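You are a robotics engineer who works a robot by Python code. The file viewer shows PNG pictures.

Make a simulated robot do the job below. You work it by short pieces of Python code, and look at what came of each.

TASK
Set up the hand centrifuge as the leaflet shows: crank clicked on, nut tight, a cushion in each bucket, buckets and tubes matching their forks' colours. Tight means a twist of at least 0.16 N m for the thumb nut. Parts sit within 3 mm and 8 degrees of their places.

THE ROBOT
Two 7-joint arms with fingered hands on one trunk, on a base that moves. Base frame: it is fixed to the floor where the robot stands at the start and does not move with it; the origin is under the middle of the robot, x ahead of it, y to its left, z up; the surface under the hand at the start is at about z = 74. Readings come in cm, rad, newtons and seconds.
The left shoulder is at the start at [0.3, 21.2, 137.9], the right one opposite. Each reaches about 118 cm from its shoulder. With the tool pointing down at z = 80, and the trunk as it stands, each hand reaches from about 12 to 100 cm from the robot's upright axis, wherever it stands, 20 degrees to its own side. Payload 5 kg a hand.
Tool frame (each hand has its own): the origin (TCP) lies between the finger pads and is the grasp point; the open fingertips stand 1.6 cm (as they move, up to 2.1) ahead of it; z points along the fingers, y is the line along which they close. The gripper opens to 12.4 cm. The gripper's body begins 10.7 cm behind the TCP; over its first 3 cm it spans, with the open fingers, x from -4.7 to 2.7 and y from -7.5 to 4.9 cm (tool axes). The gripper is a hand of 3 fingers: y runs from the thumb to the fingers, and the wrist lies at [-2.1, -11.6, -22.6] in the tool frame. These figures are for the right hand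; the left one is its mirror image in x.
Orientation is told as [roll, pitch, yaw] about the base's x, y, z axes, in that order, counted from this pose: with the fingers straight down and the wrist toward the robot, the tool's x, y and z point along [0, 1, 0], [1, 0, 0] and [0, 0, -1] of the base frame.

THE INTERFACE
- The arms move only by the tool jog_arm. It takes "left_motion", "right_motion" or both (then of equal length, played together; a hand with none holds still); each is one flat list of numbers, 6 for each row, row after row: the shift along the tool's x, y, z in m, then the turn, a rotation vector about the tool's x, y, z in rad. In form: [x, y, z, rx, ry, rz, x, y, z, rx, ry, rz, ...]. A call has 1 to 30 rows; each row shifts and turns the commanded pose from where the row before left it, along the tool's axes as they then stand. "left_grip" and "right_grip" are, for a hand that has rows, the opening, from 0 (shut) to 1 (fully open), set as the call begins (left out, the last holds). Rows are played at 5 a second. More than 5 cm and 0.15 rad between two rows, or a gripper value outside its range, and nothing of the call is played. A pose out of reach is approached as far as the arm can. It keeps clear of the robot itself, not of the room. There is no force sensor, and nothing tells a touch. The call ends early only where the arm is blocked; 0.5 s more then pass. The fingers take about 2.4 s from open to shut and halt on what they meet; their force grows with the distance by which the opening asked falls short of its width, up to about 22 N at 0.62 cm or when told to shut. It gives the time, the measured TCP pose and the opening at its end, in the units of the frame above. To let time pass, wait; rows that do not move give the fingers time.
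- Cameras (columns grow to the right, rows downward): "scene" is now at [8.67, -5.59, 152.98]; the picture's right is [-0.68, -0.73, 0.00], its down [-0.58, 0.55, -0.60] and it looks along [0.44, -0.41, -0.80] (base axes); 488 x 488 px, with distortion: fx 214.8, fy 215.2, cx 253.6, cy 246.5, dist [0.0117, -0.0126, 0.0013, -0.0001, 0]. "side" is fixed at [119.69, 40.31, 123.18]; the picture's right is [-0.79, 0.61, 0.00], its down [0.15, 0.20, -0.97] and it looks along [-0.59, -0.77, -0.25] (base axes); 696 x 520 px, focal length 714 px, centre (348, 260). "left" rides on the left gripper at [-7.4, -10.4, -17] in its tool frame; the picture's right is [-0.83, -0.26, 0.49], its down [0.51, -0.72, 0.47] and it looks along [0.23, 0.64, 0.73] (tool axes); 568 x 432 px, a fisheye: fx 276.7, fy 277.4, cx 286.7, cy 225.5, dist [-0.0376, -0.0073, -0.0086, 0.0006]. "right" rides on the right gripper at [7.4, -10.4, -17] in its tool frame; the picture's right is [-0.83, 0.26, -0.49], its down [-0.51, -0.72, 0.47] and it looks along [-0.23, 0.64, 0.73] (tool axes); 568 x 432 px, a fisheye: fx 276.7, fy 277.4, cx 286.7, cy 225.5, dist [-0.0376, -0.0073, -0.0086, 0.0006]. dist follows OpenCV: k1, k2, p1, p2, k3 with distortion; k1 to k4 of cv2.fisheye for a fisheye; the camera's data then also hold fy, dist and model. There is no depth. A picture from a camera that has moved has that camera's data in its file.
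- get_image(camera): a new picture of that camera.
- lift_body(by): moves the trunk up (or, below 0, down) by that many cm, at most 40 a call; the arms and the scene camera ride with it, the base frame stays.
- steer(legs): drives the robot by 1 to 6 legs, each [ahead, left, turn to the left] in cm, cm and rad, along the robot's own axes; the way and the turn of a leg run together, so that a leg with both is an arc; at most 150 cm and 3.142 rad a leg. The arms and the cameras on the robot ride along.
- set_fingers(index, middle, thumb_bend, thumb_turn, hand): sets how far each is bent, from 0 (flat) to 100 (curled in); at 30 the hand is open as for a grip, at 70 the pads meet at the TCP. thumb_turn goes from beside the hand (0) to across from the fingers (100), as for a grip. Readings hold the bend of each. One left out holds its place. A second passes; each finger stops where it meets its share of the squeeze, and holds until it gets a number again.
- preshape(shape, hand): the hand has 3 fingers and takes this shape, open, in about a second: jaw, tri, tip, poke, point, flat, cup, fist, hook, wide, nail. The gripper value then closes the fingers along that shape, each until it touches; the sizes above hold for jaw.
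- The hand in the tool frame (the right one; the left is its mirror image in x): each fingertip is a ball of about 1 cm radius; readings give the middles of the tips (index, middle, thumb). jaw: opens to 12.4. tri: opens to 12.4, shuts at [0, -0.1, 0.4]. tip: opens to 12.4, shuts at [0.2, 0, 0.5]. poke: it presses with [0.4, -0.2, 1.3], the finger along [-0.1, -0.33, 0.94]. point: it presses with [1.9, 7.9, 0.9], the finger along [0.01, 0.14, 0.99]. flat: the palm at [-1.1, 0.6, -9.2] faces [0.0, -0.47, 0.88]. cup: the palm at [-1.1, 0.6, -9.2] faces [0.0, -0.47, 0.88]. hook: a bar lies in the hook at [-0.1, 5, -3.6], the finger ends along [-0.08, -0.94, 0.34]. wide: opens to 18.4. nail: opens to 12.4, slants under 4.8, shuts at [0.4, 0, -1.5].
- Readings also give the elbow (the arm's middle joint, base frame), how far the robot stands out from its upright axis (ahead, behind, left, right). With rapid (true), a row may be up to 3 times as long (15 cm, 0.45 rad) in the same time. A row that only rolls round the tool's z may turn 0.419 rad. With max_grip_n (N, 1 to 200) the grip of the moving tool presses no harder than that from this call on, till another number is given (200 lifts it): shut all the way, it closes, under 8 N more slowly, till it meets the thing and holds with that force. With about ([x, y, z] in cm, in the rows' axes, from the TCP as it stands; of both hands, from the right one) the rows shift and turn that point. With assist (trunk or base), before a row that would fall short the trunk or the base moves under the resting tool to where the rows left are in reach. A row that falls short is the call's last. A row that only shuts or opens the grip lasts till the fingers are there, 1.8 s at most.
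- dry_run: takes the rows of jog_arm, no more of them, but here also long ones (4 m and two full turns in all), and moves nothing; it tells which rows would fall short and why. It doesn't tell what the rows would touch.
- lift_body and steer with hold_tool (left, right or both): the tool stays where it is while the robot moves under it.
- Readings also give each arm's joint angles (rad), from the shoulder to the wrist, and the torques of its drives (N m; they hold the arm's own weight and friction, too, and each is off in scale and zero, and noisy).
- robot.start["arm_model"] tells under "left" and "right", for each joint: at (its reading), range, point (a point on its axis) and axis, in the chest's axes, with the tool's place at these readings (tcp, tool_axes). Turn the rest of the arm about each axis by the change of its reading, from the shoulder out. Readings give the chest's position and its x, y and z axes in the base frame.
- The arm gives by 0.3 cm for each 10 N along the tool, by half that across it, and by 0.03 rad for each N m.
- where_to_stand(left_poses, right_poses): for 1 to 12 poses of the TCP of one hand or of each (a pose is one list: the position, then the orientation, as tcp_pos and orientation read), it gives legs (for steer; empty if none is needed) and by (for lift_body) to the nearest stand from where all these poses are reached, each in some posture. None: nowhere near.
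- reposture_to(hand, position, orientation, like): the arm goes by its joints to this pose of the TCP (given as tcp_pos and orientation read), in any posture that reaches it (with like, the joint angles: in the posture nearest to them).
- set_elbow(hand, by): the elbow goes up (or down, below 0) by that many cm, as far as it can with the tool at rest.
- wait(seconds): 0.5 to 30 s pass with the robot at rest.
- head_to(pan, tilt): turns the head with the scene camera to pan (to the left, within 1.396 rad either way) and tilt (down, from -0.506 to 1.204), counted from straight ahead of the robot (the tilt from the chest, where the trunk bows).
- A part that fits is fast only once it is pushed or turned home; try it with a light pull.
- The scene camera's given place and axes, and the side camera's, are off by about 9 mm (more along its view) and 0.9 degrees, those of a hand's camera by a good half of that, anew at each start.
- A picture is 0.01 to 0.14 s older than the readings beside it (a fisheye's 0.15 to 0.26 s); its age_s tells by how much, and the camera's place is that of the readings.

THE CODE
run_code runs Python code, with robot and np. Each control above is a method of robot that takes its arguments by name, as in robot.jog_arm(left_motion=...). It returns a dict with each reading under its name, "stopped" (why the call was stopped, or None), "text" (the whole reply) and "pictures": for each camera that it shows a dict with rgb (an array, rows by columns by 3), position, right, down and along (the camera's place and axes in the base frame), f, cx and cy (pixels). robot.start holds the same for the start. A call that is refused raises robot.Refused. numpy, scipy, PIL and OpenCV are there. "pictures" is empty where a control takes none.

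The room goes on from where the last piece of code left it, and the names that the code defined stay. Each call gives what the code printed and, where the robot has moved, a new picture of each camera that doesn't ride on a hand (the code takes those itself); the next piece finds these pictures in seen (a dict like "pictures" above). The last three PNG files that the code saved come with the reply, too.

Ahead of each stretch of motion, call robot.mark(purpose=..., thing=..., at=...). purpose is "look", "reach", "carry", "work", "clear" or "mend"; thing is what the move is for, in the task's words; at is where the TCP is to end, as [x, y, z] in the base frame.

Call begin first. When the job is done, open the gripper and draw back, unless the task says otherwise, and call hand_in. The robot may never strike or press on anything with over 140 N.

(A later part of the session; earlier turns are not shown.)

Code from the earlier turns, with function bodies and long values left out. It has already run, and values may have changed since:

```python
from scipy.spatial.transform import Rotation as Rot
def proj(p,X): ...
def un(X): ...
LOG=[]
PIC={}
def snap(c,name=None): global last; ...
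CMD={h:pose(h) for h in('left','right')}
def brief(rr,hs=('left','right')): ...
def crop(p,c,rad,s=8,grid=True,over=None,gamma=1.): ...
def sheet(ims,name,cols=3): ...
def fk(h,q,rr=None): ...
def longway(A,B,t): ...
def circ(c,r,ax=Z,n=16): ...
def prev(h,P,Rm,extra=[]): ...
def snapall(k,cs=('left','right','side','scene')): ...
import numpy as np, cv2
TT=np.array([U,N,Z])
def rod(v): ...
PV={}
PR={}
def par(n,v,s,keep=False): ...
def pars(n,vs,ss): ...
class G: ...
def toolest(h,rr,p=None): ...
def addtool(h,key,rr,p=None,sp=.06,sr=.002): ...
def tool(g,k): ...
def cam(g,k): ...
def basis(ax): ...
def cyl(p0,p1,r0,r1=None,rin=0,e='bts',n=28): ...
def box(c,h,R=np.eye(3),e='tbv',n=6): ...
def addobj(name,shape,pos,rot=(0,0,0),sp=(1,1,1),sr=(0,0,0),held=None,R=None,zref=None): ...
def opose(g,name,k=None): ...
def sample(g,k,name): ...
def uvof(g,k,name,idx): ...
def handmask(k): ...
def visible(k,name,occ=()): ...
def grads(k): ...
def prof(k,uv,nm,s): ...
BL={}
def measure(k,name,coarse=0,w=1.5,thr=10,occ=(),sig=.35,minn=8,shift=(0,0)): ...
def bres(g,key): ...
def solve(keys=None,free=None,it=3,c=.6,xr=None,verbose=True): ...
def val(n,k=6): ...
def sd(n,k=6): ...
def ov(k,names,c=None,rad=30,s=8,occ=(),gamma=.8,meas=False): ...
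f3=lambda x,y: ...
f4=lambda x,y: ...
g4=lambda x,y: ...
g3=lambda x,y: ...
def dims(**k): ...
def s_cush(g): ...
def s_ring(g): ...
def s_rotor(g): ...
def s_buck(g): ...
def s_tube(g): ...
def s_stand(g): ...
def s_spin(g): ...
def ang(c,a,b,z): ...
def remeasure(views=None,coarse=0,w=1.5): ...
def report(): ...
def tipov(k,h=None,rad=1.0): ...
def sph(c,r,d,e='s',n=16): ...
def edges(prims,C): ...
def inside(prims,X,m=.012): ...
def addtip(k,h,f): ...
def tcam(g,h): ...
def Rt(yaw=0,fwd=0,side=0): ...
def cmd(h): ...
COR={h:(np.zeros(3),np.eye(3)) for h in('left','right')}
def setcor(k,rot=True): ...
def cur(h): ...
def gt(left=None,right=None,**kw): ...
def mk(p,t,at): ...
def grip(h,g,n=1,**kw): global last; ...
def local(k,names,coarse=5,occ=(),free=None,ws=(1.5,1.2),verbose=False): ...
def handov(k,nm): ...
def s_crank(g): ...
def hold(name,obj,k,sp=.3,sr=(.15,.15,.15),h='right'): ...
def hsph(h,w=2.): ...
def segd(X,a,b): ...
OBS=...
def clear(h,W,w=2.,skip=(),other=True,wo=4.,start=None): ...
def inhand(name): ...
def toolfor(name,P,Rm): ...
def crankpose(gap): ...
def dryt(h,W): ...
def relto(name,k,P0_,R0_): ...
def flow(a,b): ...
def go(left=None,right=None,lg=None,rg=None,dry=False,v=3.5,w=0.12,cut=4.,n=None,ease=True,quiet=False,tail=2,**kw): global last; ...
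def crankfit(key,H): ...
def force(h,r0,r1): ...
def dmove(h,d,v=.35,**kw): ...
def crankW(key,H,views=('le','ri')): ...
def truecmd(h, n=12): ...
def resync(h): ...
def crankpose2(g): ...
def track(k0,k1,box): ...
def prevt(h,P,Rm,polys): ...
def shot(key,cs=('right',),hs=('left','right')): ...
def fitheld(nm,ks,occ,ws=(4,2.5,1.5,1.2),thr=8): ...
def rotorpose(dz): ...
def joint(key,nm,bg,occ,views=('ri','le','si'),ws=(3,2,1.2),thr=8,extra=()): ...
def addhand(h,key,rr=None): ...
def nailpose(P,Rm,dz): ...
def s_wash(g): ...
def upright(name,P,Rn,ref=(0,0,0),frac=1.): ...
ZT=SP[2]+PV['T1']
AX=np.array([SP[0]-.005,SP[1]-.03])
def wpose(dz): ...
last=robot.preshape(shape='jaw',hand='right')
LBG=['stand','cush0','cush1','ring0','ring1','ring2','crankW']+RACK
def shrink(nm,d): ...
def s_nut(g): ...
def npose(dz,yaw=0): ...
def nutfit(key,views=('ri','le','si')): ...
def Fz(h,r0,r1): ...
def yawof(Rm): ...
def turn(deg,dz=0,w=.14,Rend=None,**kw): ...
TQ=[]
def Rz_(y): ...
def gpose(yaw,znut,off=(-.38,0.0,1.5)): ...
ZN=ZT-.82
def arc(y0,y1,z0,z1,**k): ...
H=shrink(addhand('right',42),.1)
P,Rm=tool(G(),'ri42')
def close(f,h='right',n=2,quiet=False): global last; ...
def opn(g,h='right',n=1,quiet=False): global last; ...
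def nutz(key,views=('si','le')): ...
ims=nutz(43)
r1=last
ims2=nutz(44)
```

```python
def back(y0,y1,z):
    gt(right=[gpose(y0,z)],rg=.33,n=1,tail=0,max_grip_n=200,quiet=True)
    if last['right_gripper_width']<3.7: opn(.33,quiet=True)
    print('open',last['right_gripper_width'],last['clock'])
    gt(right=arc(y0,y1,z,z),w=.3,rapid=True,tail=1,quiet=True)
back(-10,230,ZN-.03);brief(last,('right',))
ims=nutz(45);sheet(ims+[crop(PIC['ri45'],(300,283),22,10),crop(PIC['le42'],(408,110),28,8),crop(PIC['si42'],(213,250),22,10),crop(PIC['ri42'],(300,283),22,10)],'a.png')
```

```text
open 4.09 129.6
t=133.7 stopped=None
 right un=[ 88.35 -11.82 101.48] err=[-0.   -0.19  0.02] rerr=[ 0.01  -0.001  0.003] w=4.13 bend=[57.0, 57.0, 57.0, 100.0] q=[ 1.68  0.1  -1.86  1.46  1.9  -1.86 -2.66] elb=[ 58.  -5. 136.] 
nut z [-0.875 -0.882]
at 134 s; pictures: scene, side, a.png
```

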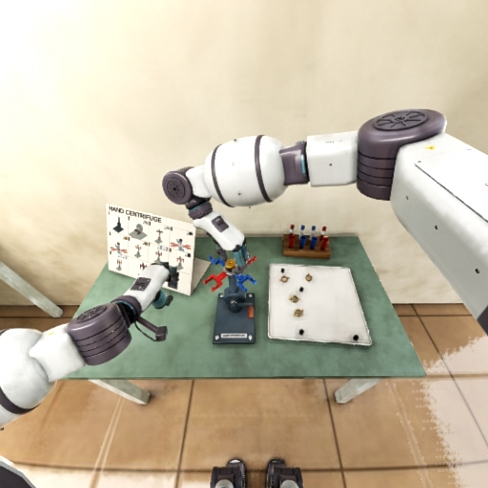

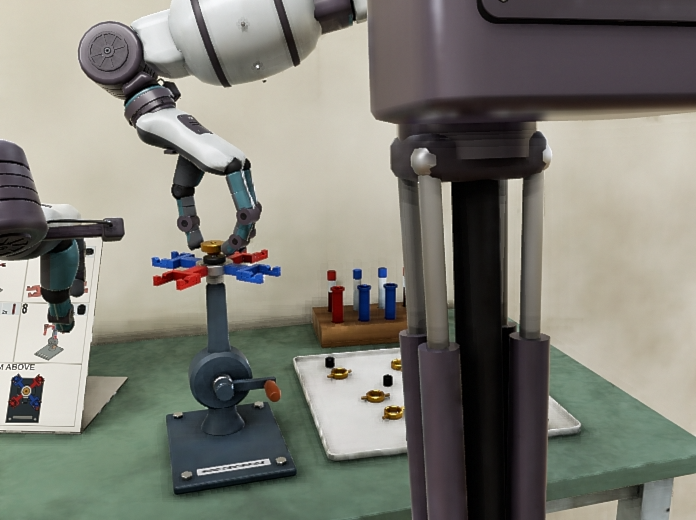

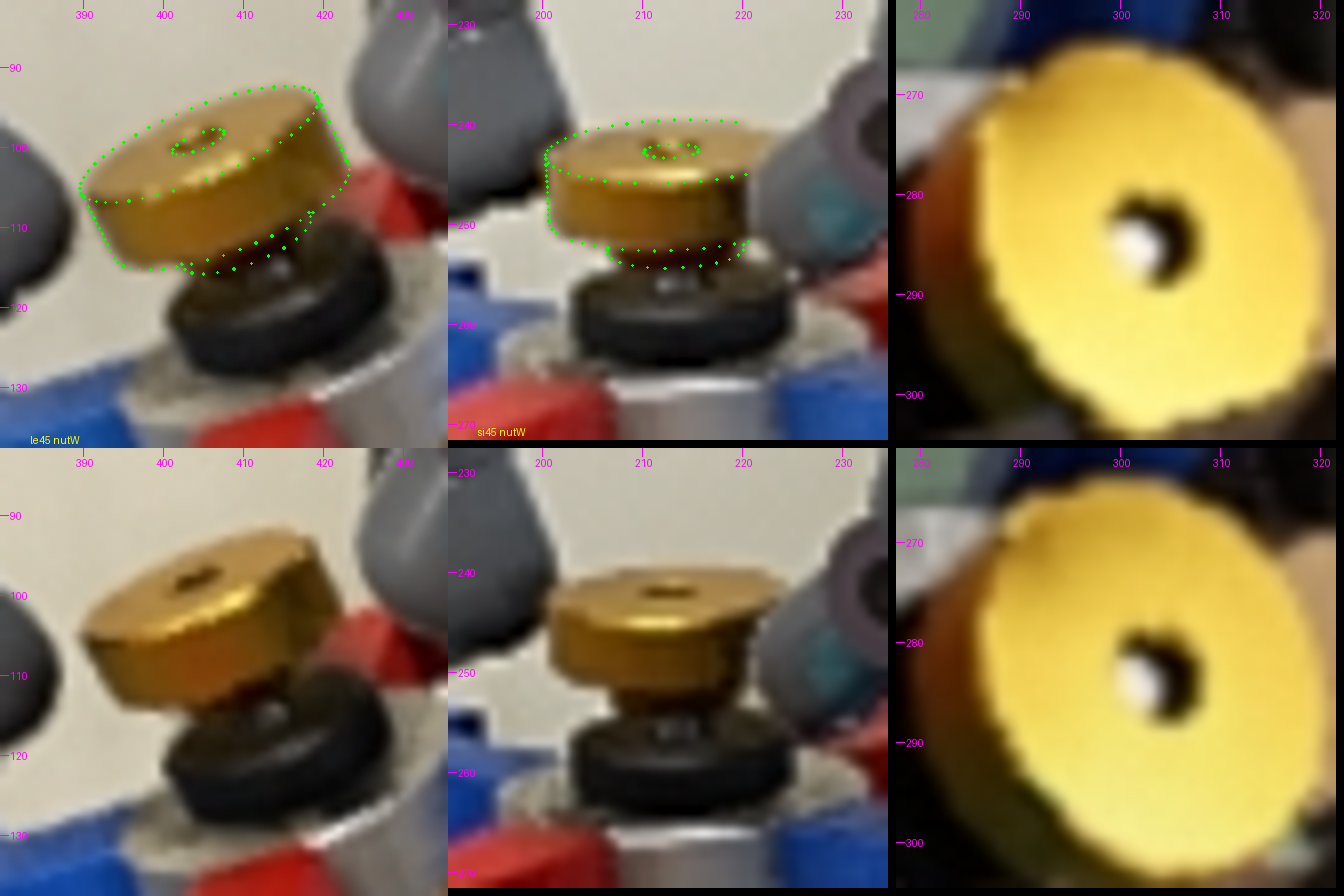

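```python
def back(y0,y1,z):
    gt(right=[gpose(y0,z)],rg=.33,n=1,tail=0,max_grip_n=200,quiet=True)
    if last['right_gripper_width']<3.7: opn(.33,quiet=True)
    gt(right=arc(y0,y1,z,z),w=.33,rapid=True,tail=0,quiet=True)
STK=[]
def stroke(y0,y1,z,f=10,w=.24,dz=.06):
    close(f,n=1,quiet=True)
    if last['right_gripper_width']>2.9: close(f,n=2,quiet=True)
    a=last;gt(right=arc(y0,y1,z,z-dz),w=w,rapid=True,tail=0,quiet=True);STK.append((a,last))
    print('t',last['clock'],last['stopped'],'w',a['right_gripper_width'],last['right_gripper_width'],last['right_fingertips'],last['right_joint torques'],np.round(last['right_joint angles'],2))
key=46;y0=230
for i in range(3):
    z=PV['nutW.2'];stroke(y0,-25,z)
    if last['stopped']: break
    y0=238;back(-25,y0,z-.06);ims=nutz(key);key+=1
    if last['stopped']: break
brief(last,('right',));sheet(ims,'a.png')
```

```text
t 140.1 None w 2.56 2.39 [[0.85, 1.81, 0.5], [-1.58, 2.05, 0.39], [0.03, -2.43, 0.41]] [33.35, 3.11, 23.29, 4.94, -0.21, -0.72, -0.38] [ 1.59  0.3  -1.78  2.01  0.85 -1.75  2.17]
nut z [-0.955 -0.952]
t 152.1 None w 2.45 2.21 [[0.92, 1.89, 0.53], [-1.5, 2.1, 0.46], [-0.09, -2.29, 0.37]] [34.69, 1.28, 24.3, 3.62, -0.61, -0.62, 0.01] [ 1.62  0.3  -1.81  2.01  0.87 -1.74  2.18]
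nut z [-1.012 -1.012]
t 164.5 None w 2.37 2.37 [[0.9, 1.68, 0.51], [-1.55, 2.01, 0.43], [-0.08, -2.32, 0.31]] [30.61, -0.5, 20.72, 5.36, 0.44, -0.3, -0.23] [ 1.61  0.3  -1.8   2.01  0.87 -1.74  2.17]
nut z [-1.09  -1.088]
t=170.3 stopped=None
 right un=[ 88.38 -11.81 101.53] err=[-0.02 -0.15  0.29] rerr=[ 0.004 -0.001  0.01 ] w=3.98 bend=[57.0, 57.0, 58.0, 100.0] q=[ 1.7   0.09 -1.88  1.5   1.85 -1.86 -2.77] elb=[ 58.  -5. 137.]
at 170 s; pictures: scene, side, a.png
```

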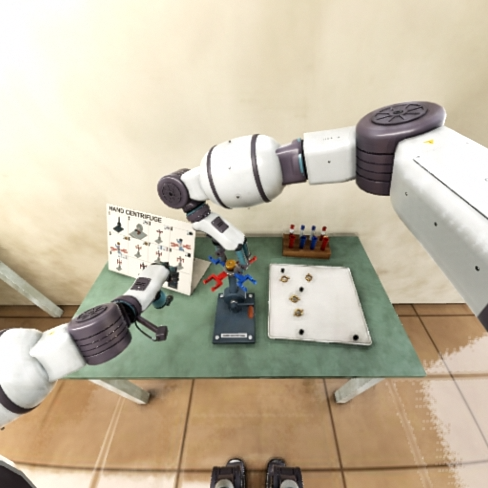

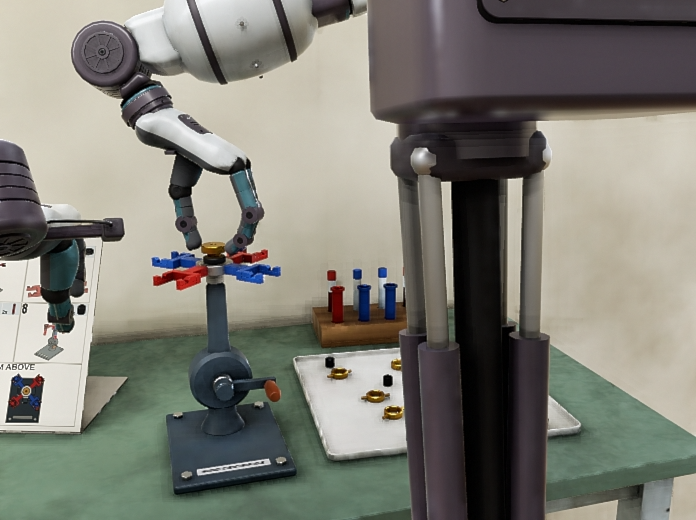

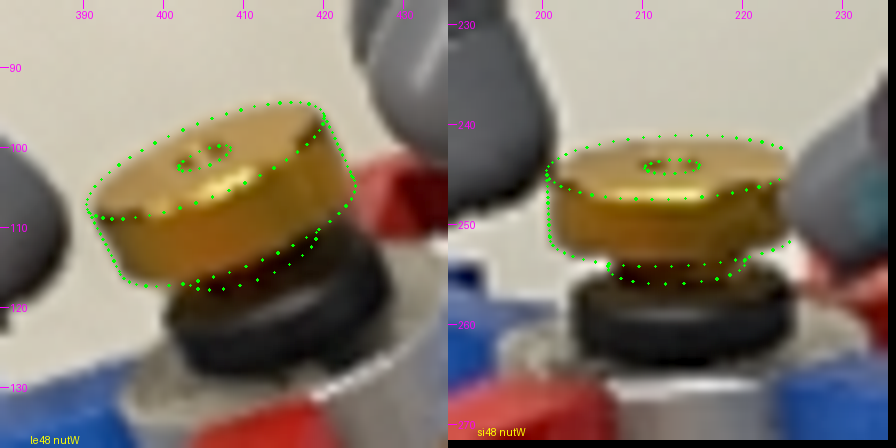

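```python
def rotoryaw(key):
    addobj('rotorT',s_rotor,opose(G(),'rotorW')[0],sp=(0,0,0),sr=(0,0,.3),R=opose(G(),'rotorW')[1]);k='si%s'%key
    for w in(3,1.5): measure(k,'rotorT',w=w,occ=['Hri%ss'%key]);solve([(k,'rotorT')],lambda n:n=='rotorT.5',verbose=False)
    BL.pop((k,'rotorT'));return round(np.degrees(PV['rotorT.5']),2)
for i in range(3):
    z=PV['nutW.2'];stroke(238,-25,z,dz=.07)
    if last['stopped']: break
    back(-25,238,z-.07);ims=nutz(key);print('rotor yaw',rotoryaw(key));key+=1
    if last['stopped'] or z-PV['nutW.2']<.04: break
brief(last,('right',));sheet(ims,'a.png')
```

```text
t 176.5 None w 2.53 2.18 [[0.96, 1.79, 0.41], [-1.57, 1.95, 0.5], [0.08, -2.41, 0.34]] [30.91, -0.75, 22.73, 4.68, -0.06, 0.16, -0.04] [ 1.62  0.3  -1.81  2.01  0.87 -1.73  2.18]
nut z [-1.148 -1.17 ]
rotor yaw -0.17
t 188.8 None w 2.5 2.22 [[0.85, 1.43, 0.47], [-1.62, 1.82, 0.37], [0.07, -2.17, 0.32]] [28.92, 1.06, 18.8, 4.09, 0.39, -0.4, -0.2] [ 1.63  0.3  -1.82  2.01  0.87 -1.72  2.18]
nut z [-1.158 -1.161]
rotor yaw -0.16
t=194.7 stopped=None
 right un=[ 88.28 -11.6  101.57] err=[-0.12  0.06  0.49] rerr=[ 0.002 -0.004  0.016] w=4.03 bend=[57.0, 57.0, 57.0, 100.0] q=[ 1.71  0.09 -1.9   1.5   1.85 -1.85 -2.78] elb=[ 59.  -5. 138.]
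at 195 s; pictures: scene, side, a.png
```

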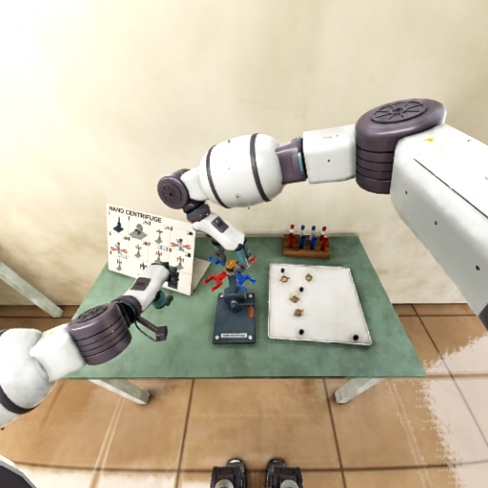

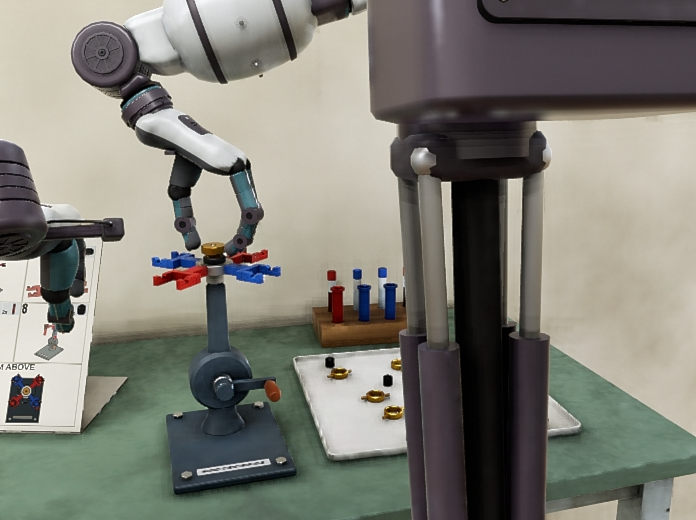

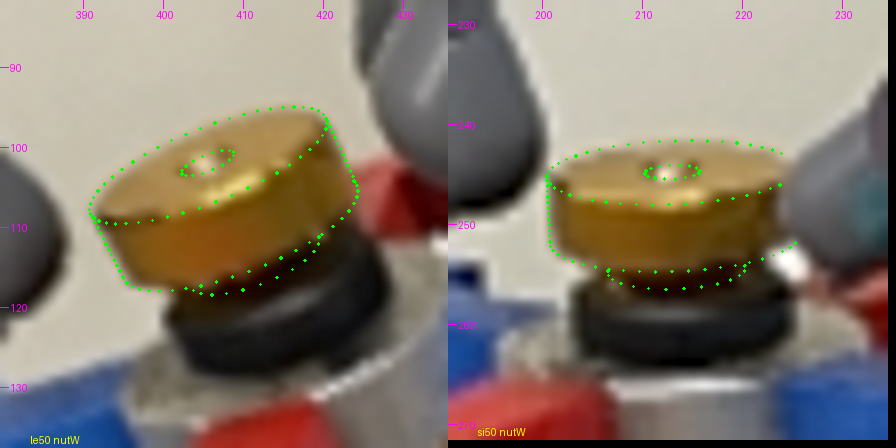

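```python
print(truecmd('right'))
for c,rr in LOG[-12:]: print(rr['clock'],(un(rr['right_tcp_pos'])-un(c['right'][0])).round(2),un(rr['chest position']).round(2),rr['right_gripper_width'],[l for l in rr['text'].split('\n') if l.split(':')[0] not in rr])
ps=[snap('side')['rgb'].astype(float) for _ in range(8)];pa={'rgb':np.mean(ps,0).astype(np.uint8)}
pl={'rgb':np.mean([snap('left')['rgb'].astype(float) for _ in range(8)],0).astype(np.uint8)}
sheet([crop(pa,(213,252),20,20,gamma=.45),crop(pl,(410,113),20,20,gamma=.45),crop(PIC['si36'],(213,246),20,20,gamma=.45),crop(PIC['si45'],(213,252),20,20,gamma=.45)],'a.png',2)
```

```text
[-0.072 -0.102  0.396]
152.1 [ 0.03 -0.1   0.35] [ 80.57  44.69 138.12] 2.21 []
153.6 [-0.04 -0.2   0.33] [ 80.57  44.68 138.12] 4.13 []
157.8 [-0.02 -0.15  0.36] [ 80.57  44.67 138.11] 4.16 []
164.5 [ 0.23 -0.25  0.55] [ 80.59  44.68 138.15] 2.37 []
166.0 [-0.02 -0.12  0.34] [ 80.57  44.7  138.14] 3.93 []
170.3 [-0.02 -0.15  0.29] [ 80.58  44.71 138.15] 3.98 []
176.5 [-0.03 -0.08  0.51] [ 80.6   44.74 138.16] 2.18 []
177.9 [ 0.05 -0.07  0.31] [ 80.56  44.72 138.15] 4.28 []
182.3 [-0.16 -0.09  0.29] [ 80.57  44.54 138.09] 4.28 []
188.8 [-0.01 -0.15  0.8 ] [ 80.64  44.72 138.12] 2.22 []
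190.4 [-0.   -0.04  0.5 ] [ 80.6   44.67 138.12] 4.1 []
194.7 [-0.12  0.06  0.49] [ 80.62  44.72 138.15] 4.03 []
at 195 s; pictures: scene, side, a.png
```

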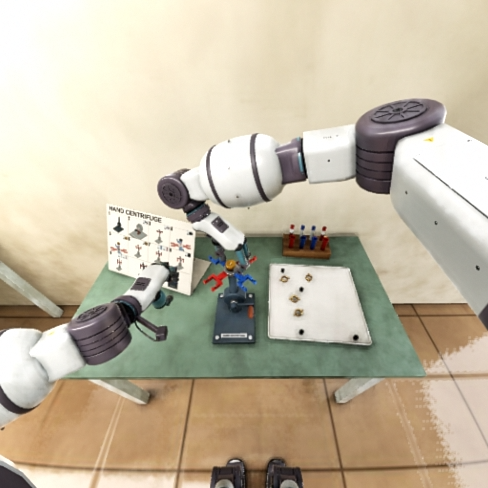

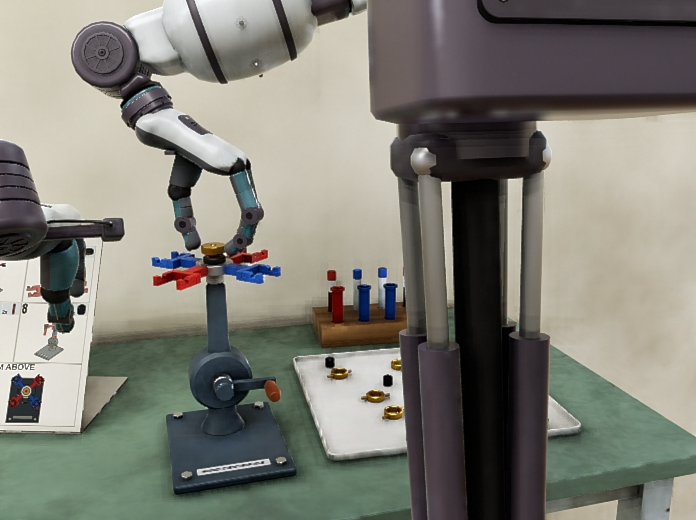

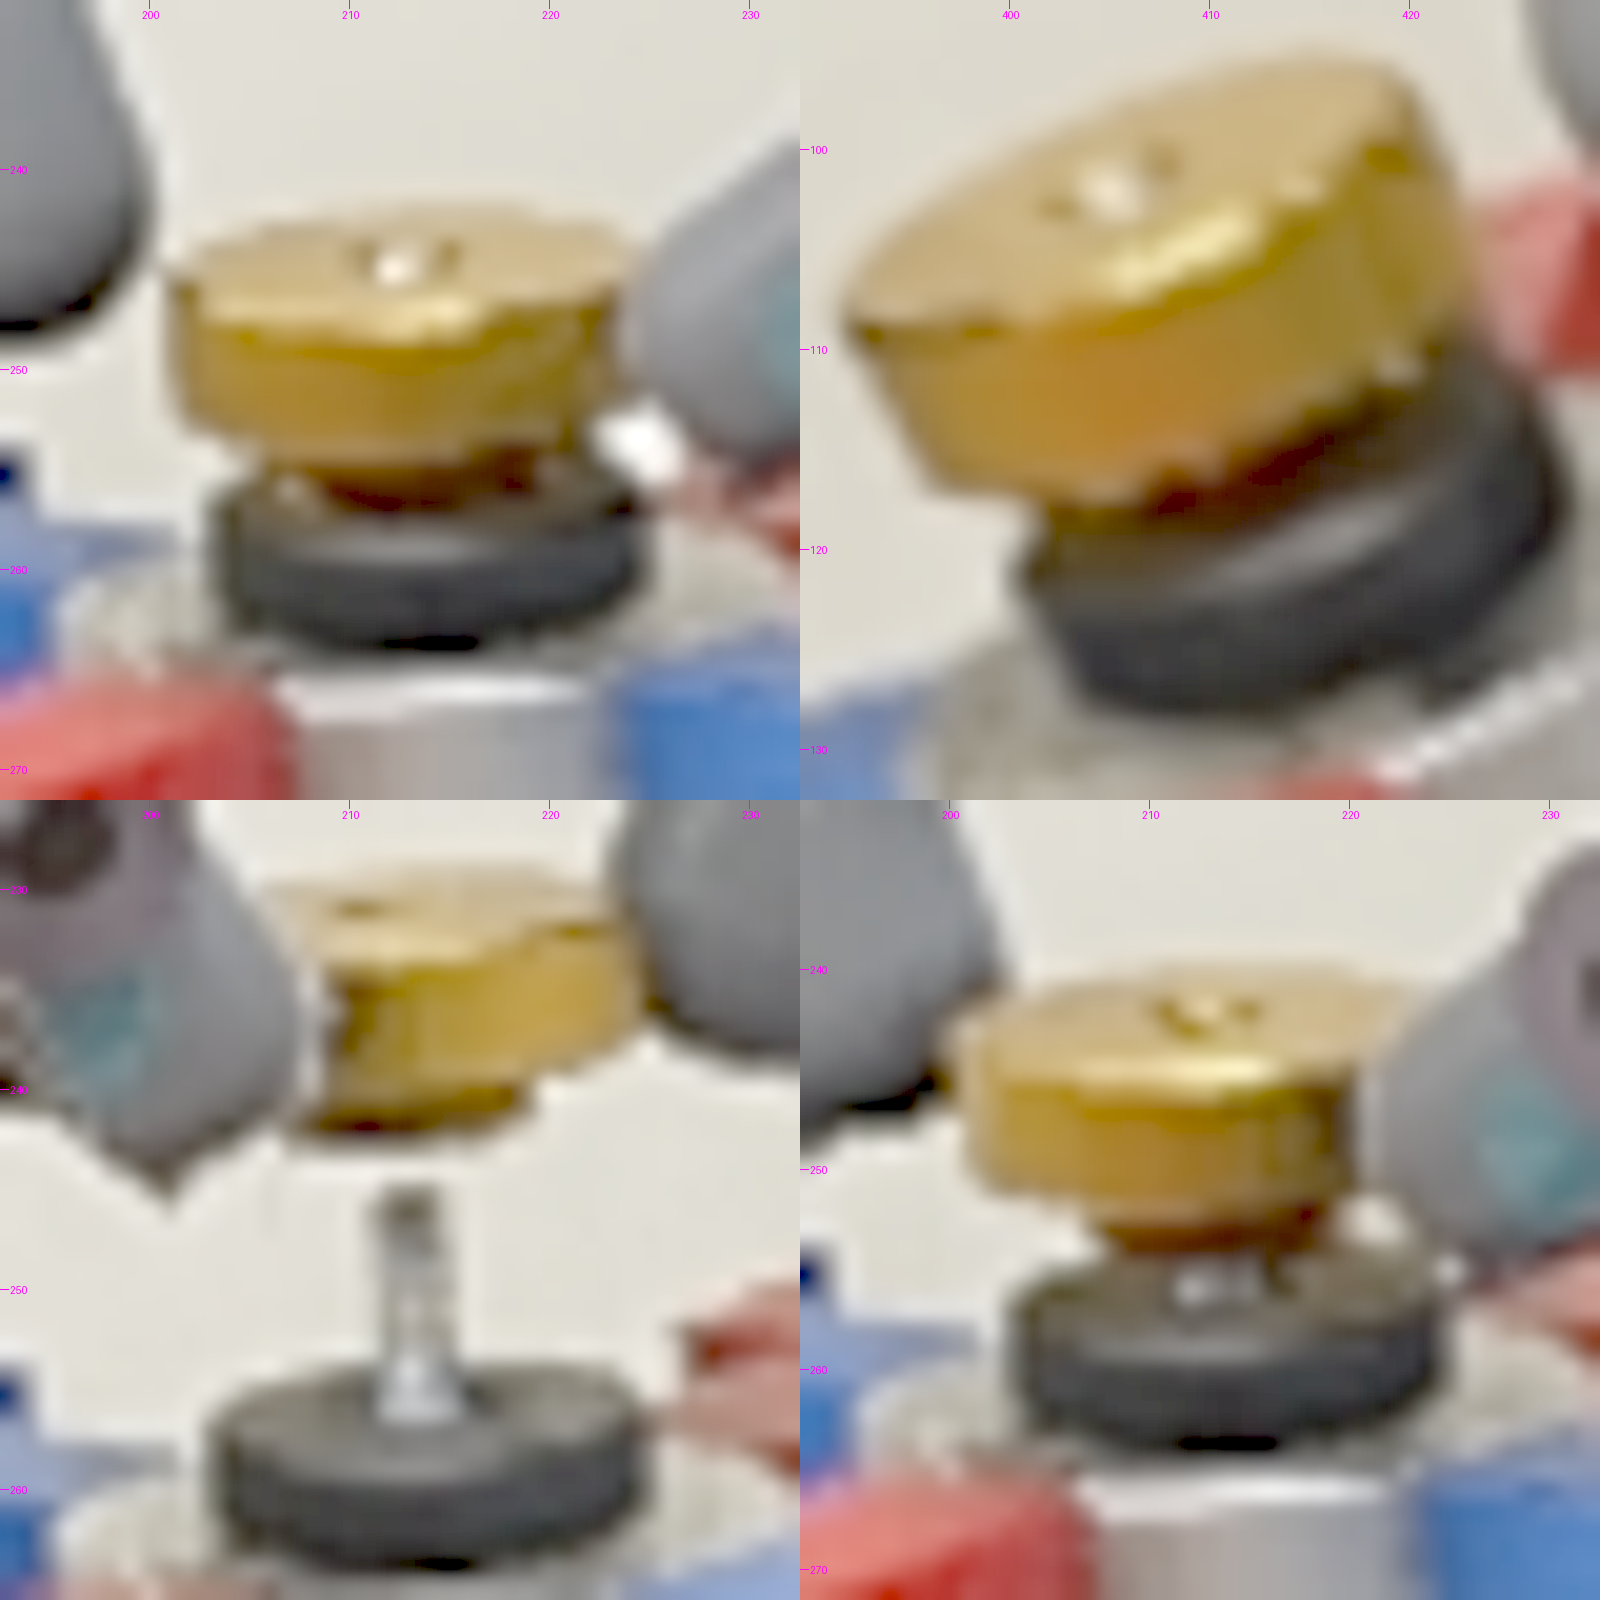

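```python
d=truecmd('right',20);CMD['right']=(CMD['right'][0]+TT.T@d,CMD['right'][1]);COR['right']=(np.array([0.,-.03,.04]),np.eye(3))
c=cam(G(),'si42');print(proj(c,[[AX[0],AX[1],99.41],[AX[0],AX[1],PV['nutW.2']],[AX[0],AX[1]+.88,PV['nutW.2']],[AX[0],AX[1]+.35,99.41]]))
def wrench(h,ra,rb,about):
    P,Rm,pts,ax=fk(h,rb[h+'_joint angles'],rb);C_=TT.T@about;J=np.array([np.r_[np.cross(a,(C_-p)/100),a] for a,p in zip(ax,pts)]);dt=np.array(rb[h+'_joint torques'])-ra[h+'_joint torques']
    s=np.array([.6,.6,.6,.4,.08,.08,.04]);pr=np.array([5,5,5,.05,.05,1.]);A=np.vstack([J/s[:,None],np.diag(1/pr)]);x=np.linalg.lstsq(A,np.r_[dt/s,np.zeros(6)],rcond=None)[0];Cv=np.linalg.inv(A.T@A)
    print('F',un(x[:3]).round(1),'Mz %.3f +- %.3f'%(x[5],np.sqrt(Cv[5,5])),'dt',dt.round(2))
z=PV['nutW.2']
gt(right=[gpose(238,z-.05)],n=1,tail=0)
close(12,n=3);ra=last;shot(51)
gt(right=arc(238,168,z-.05,z-.05),w=.1,tail=0);rb=last;print(last['right_fingertips']);shot(52)
opn(.33);rc=last;wrench('right',rc,rb,np.array([AX[0],AX[1],z+.9]))
ims=nutz(53);print(rotoryaw(53));sheet(ims+[crop(PIC['ri51'],(300,283),37,6),crop(PIC['ri52'],(300,283),37,6)],'a.png',4)
```

```text
[[213.652 256.402]
 [213.562 254.635]
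 [214.273 256.224]
 [213.934 257.036]]
t=195.1 stopped=None
 right un=[ 88.47 -11.7  101.04] err=[ 0.02  0.05 -0.02] rerr=[-0.001  0.001  0.011] w=4.03 bend=[57.0, 57.0, 57.0, 100.0] q=[ 1.7   0.08 -1.9   1.49  1.85 -1.85 -2.78] elb=[ 59.  -5. 137.] 
t=196.7 stopped=None
 right un=[ 88.45 -11.71 101.05] err=[ 0.    0.04 -0.01] rerr=[-0.001  0.001  0.011] w=2.30 bend=[64.0, 63.0, 62.0, 100.0] q=[ 1.7   0.08 -1.9   1.49  1.85 -1.85 -2.77] elb=[ 59.  -5. 138.] 
[[0.82, 2.04, 0.41], [-1.5, 1.99, 0.48], [0.12, -2.39, 0.33]]
t=200.0 stopped=None
 right un=[ 87.99 -11.27 101.11] err=[-0.29  0.07  0.05] rerr=[0.005 0.003 0.017] w=2.12 bend=[67.0, 62.0, 62.0, 100.0] q=[ 1.64  0.28 -1.8   1.46  2.18 -1.49 -1.86] elb=[ 50.  -4. 135.] 
[[0.95, 1.68, 0.39], [-1.54, 2.2, 0.63], [-0.03, -2.26, 0.29]]
t=201.5 stopped=None
 right un=[ 88.25 -11.19 101.13] err=[-0.03  0.16  0.07] rerr=[0.005 0.002 0.012] w=4.14 bend=[57.0, 57.0, 57.0, 100.0] q=[ 1.64  0.28 -1.8   1.47  2.18 -1.48 -1.86] elb=[ 49.  -4. 135.] 
[[0.95, 3.1, 0.46], [-1.55, 3.08, 0.5], [-0.05, -3.14, 0.47]]
F [6.8 0.1 1. ] Mz -0.033 +- 0.052 dt [-0.11 -6.    4.33  0.81  0.76  1.43 -0.19]
nut z [-1.224 -1.106]
-0.18
at 202 s; pictures: scene, side, a.png
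```

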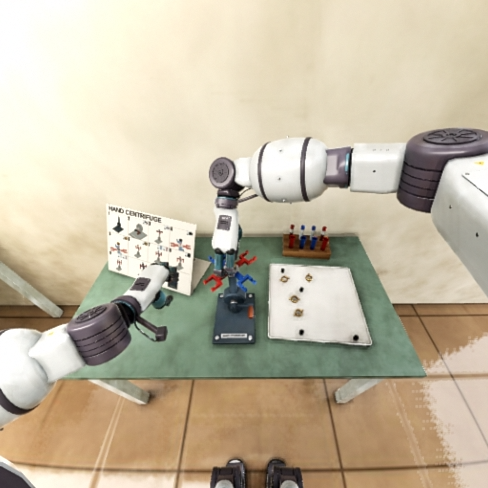

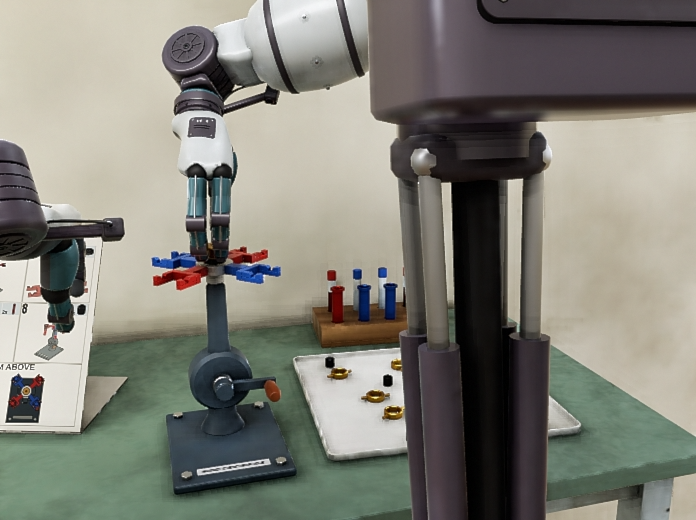

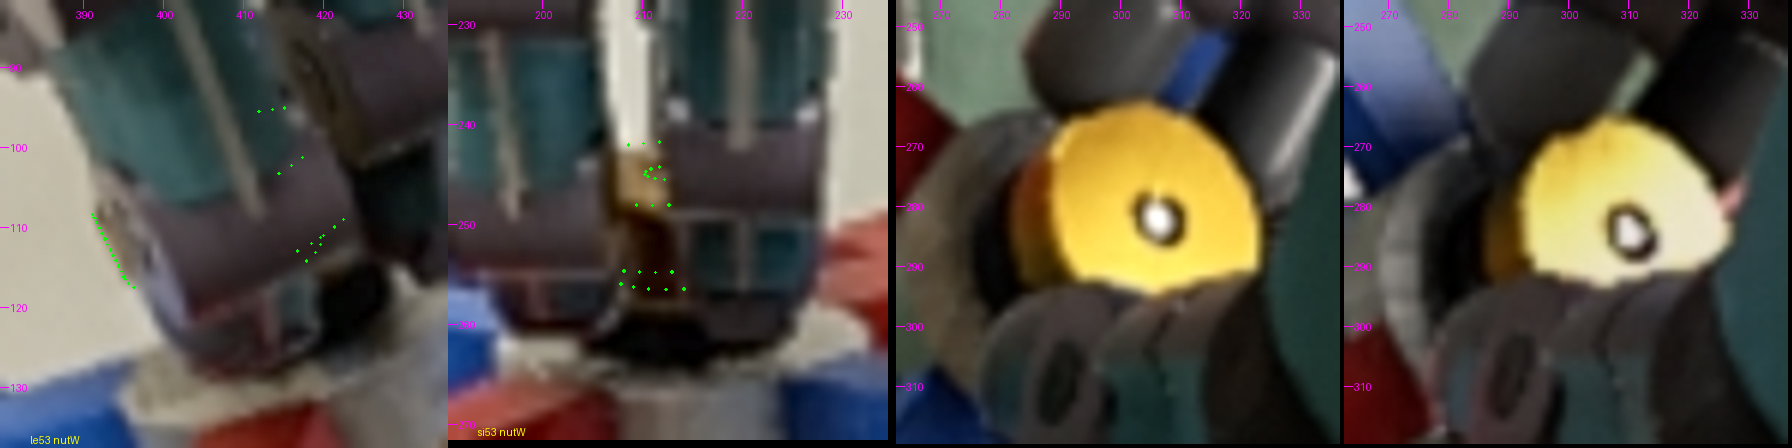

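```python
def sync(h='right',n=8):
    d=truecmd(h,n);CMD[h]=(CMD[h][0]+TT.T@d,CMD[h][1]);return d.round(2)
PV['nutW.2']=z;print(sync())
gt(right=[gpose(168,z-.05)],n=1,tail=0,quiet=True)
stroke(168,-25,z-.05,f=12,w=.2,dz=.04);shot(54)
opn(.33,quiet=True);print(sync())
gt(right=arc(-25,238,z-.05,z-.05),w=.33,rapid=True,tail=0);ims=nutz(55);print(rotoryaw(55));sheet(ims+[crop(PIC['ri54'],(300,283),37,6)],'a.png',4)
```

```text
[-0.05  0.07  0.05]
t 207.6 None w 2.36 1.93 [[0.9, 1.24, 0.37], [-1.57, 2.24, 0.54], [0.05, -2.22, 0.41]] [32.32, 4.91, 19.31, 4.99, 0.65, -1.68, -0.3] [ 1.63  0.29 -1.83  2.    0.87 -1.71  2.18]
[-0.03 -0.03  0.02]
t=213.5 stopped=None
 right un=[ 88.42 -11.9  101.19] err=[-0.03 -0.15  0.13] rerr=[ 0.007 -0.003  0.013] w=4.08 bend=[57.0, 57.0, 57.0, 100.0] q=[ 1.71  0.08 -1.91  1.49  1.86 -1.84 -2.79] elb=[ 59.  -5. 138.] 
nut z [-1.167 -1.168]
-0.2
at 213 s; pictures: scene, side, a.png
```

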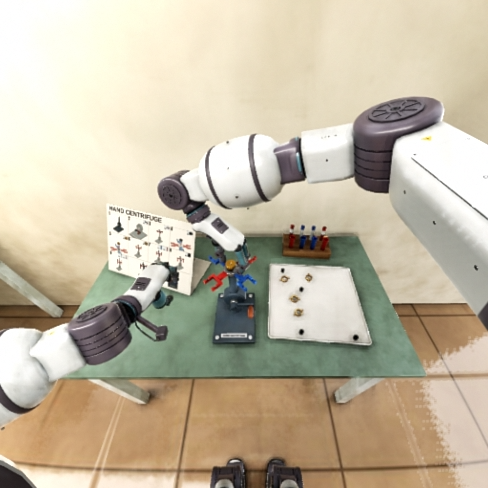

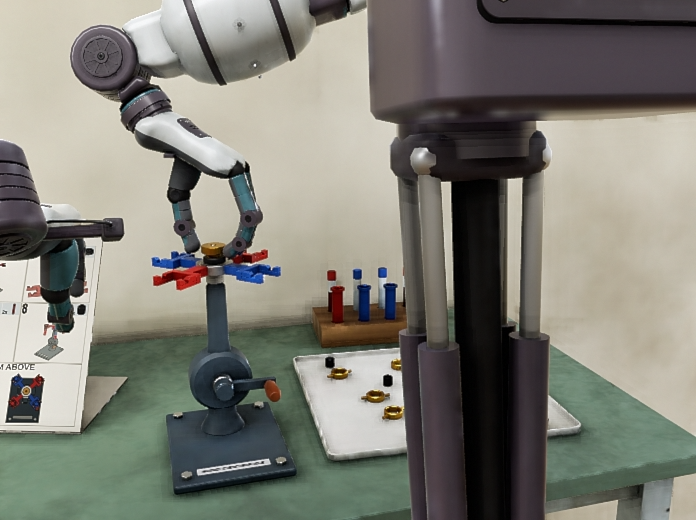

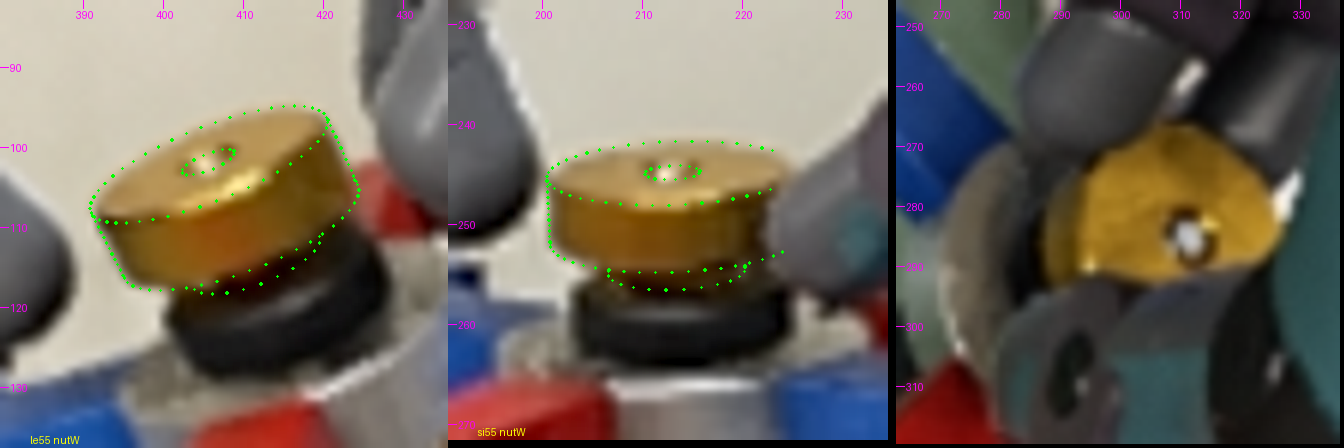

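```python
def mline(ra,rb,about):
    P,Rm,pts,ax=fk('right',rb['right_joint angles'],rb);dt=(np.array(rb['right_joint torques'])-ra['right_joint torques'])[4:];M=np.linalg.solve(ax[4:],dt);l=TT.T@about-pts[5];l/=np.linalg.norm(l)
    g=np.linalg.solve(ax[4:].T,l)/l[2];return (M@l/l[2]).round(3),g.round(2),dt.round(2)
ab=np.array([AX[0],AX[1],z+.9])
ent=[rr for c,rr in LOG]
for i,rr in enumerate(ent[:-1]):
    if rr['clock']>130 and rr['right_gripper_width']<3 and ent[i+1]['right_gripper_width']>3.5 and abs(rr['right_joint angles'][6]-ent[i+1]['right_joint angles'][6])<.1: print(rr['clock'],mline(ent[i+1],rr,ab))
print('sliding',mline(rc,rb,ab),mline(ent[-2] if False else [x for x in ent if abs(x['clock']-190.4)<.06][0],STK[-1][1],ab))
```

```text
140.1 (np.float64(0.277), array([-0.18,  0.13, -1.13]), array([ 0.61, -0.59, -0.41]))
152.1 (np.float64(-0.017), array([-0.19,  0.13, -1.12]), array([ 0.2 , -0.46, -0.07]))
164.5 (np.float64(0.068), array([-0.18,  0.13, -1.12]), array([ 1.25, -0.08, -0.27]))
176.5 (np.float64(0.011), array([-0.19,  0.14, -1.12]), array([ 0.74,  0.35, -0.09]))
188.8 (np.float64(0.007), array([-0.18,  0.14, -1.12]), array([ 1.21, -0.21, -0.23]))
200.0 (np.float64(-0.05), array([ 0.01, -0.21, -1.11]), array([ 0.74,  1.45, -0.22]))
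sliding (np.float64(-0.079), array([ 0.01, -0.21, -1.11]), array([ 0.76,  1.43, -0.19])) (np.float64(-0.074), array([-0.16,  0.14, -1.12]), array([ 1.47, -1.49, -0.33]))
at 213 s; pictures: none, as the robot has not moved
```

```python
close(19,n=3);ra=last;shot(56)
gt(right=arc(238,203,z-.08,z-.08),w=.09,tail=0);rb=last;print(last['right_fingertips']);shot(57)
opn(.35);rc=last;print(sync());print(mline(rc,rb,ab))
print([np.round(Rot.from_matrix(toolest('right',x)[1]@toolest('right',rc)[1].T).as_rotvec(),4) for x in(rb,)])
sheet([crop(PIC['ri56'],(300,283),37,8),crop(PIC['ri57'],(300,283),37,8)],'a.png',4)
```

```text
t=215.3 stopped=None
 right un=[ 88.41 -11.96 101.15] err=[-0.04 -0.21  0.09] rerr=[ 0.007 -0.001  0.011] w=2.29 bend=[64.0, 63.0, 62.0, 100.0] q=[ 1.71  0.08 -1.91  1.49  1.86 -1.84 -2.78] elb=[ 59.  -5. 138.] 
[[0.77, 2.08, 0.49], [-1.58, 2.1, 0.52], [0.11, -2.33, 0.38]]
t=217.4 stopped=None
 right un=[ 87.82 -11.8  100.91] err=[-0.48 -0.23 -0.12] rerr=[0.    0.009 0.019] w=2.21 bend=[68.0, 62.0, 63.0, 100.0] q=[ 1.67  0.15 -1.86  1.41  2.06 -1.74 -2.33] elb=[ 56.  -5. 136.] 
[[0.87, 1.52, 0.37], [-1.54, 2.16, 0.5], [0.32, -2.0, 0.27]]
t=218.9 stopped=None
 right un=[ 88.3  -11.62 101.1 ] err=[-0.   -0.04  0.07] rerr=[-0.002  0.004  0.012] w=4.34 bend=[56.0, 56.0, 55.0, 100.0] q=[ 1.67  0.15 -1.85  1.41  2.07 -1.73 -2.32] elb=[ 56.  -5. 136.] 
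[[0.8, 3.24, 0.52], [-1.61, 3.11, 0.58], [0.05, -3.27, 0.2]]
[-0.01 -0.03  0.02]
(np.float64(-0.037), array([-0.1 , -0.18, -1.12]), array([ 1.63,  1.39, -0.34]))
[array([0.001, 0.005, 0.006])]
at 219 s; pictures: scene, side, a.png
```

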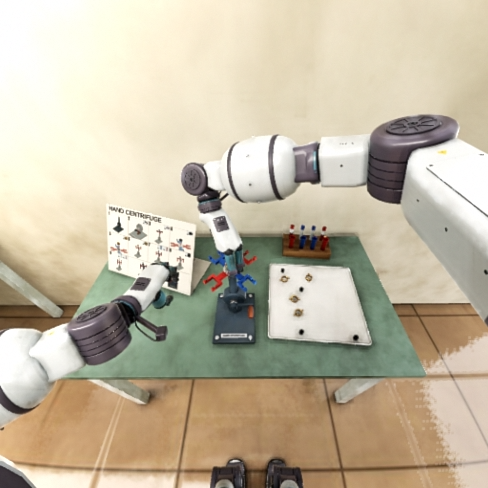

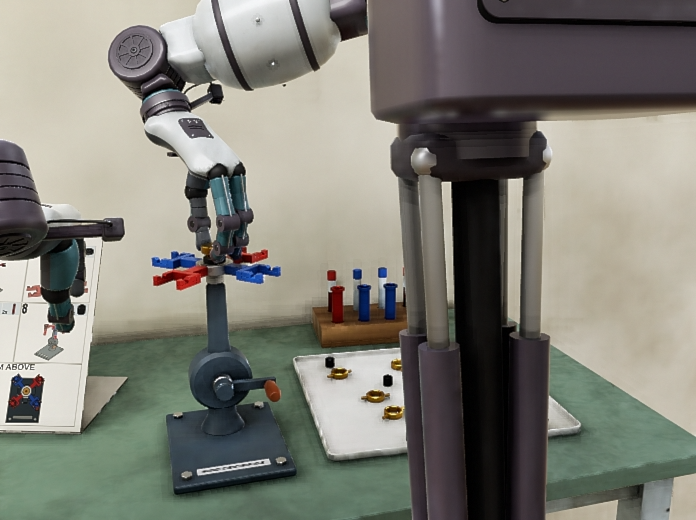

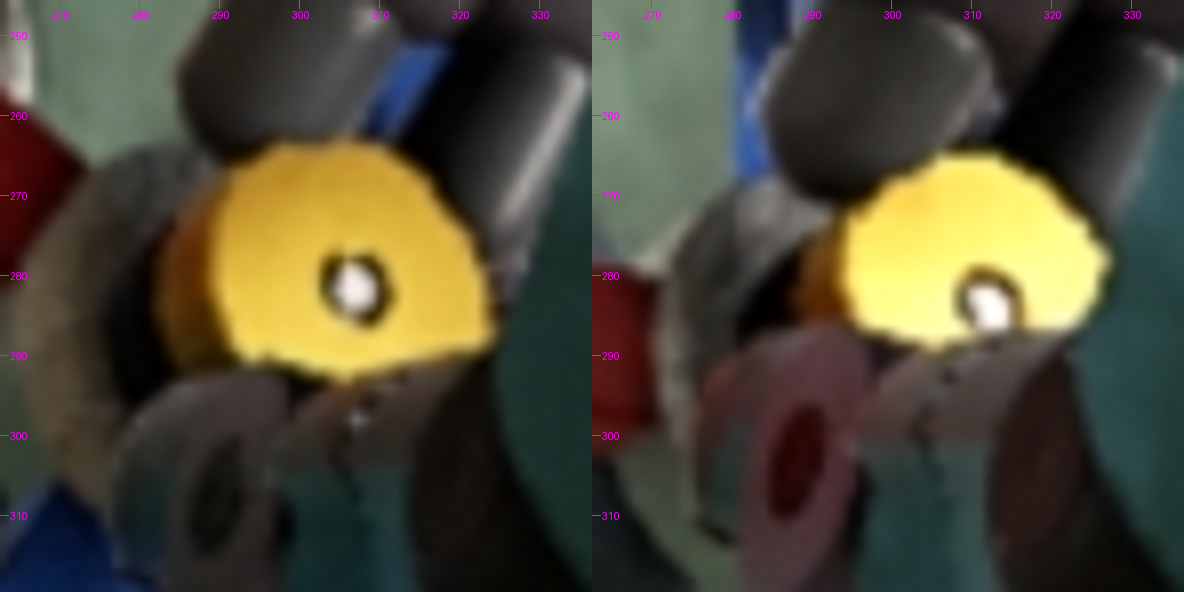

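```python
OBS['column']=[([88.7,-11.5,76],[88.7,-11.5,99.6],1.6)]
for kk in [k for k in BL if k[1] in('nutW','wash','crank') and k[0] in('si55','le55')]: BL.pop(kk)
def ringyaw(n,near): a=np.degrees(val(n)[5]);return a+180*np.round((near-a)/180)
def ringgrip(n,near,dz,y=.08):
    Rg=Rt(ringyaw(n,near));return opose(G(),n)[0]+[0,0,dz]-Rg@[-.38,y,0],Rg
COR['right']=(np.zeros(3),np.eye(3));P,Rm=cur('right')
mk('clear','thumb nut',P+[0,0,5])
Pg,Rg=ringgrip('ring3',30,4.5)
W=[(P+[0,0,4.5],Rm,2),(np.array([78,-11,106.]),Rt(150),5),(np.array([67,-10,97.]),Rt(90),6),(Pg+[0,0,3],Rt(36),2),(Pg,Rg)]
clear('right',W,w=4.3);gt(right=W,dry=True)
gt(right=W[:1],v=2,tail=0,ease=False,quiet=True)
mk('reach','trunnion ring',Pg-[0,0,2.8])
gt(right=W[1:],rg=.29,w=.14)
shot(58,('right','left','side'));print(last['right_fingertips'])
PV['nutW.2']=z;ims=nutz(58);print(rotoryaw(58))
sheet(ims+[crop(PIC['ri58'],(280,285),74,3)],'a.png')
```

```text
{'column': (0.5, 10, [88.0, -12.0, 101.0]), 'rotor': (0.5, 0, [88.0, -12.0, 101.0]), 'table': (3.0, 10, [65.0, -9.0, 79.0])}
30 every row is in reach
t=225.3 stopped=None
 right un=[64.61 -8.85 79.  ] err=[-0.05 -0.29  0.02] rerr=[ 0.006 -0.     0.014] w=3.57 bend=[58.0, 58.0, 58.0, 100.0] q=[ 1.12  0.98 -1.74  1.99  0.39 -0.7   1.  ] elb=[ 21.  18. 122.] 
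[[0.78, 2.86, 0.49], [-1.65, 2.82, 0.53], [-0.03, -2.93, 0.28]]
nut z [-1.186 -1.181]
-0.18
at 225 s; pictures: scene, side, a.png
```

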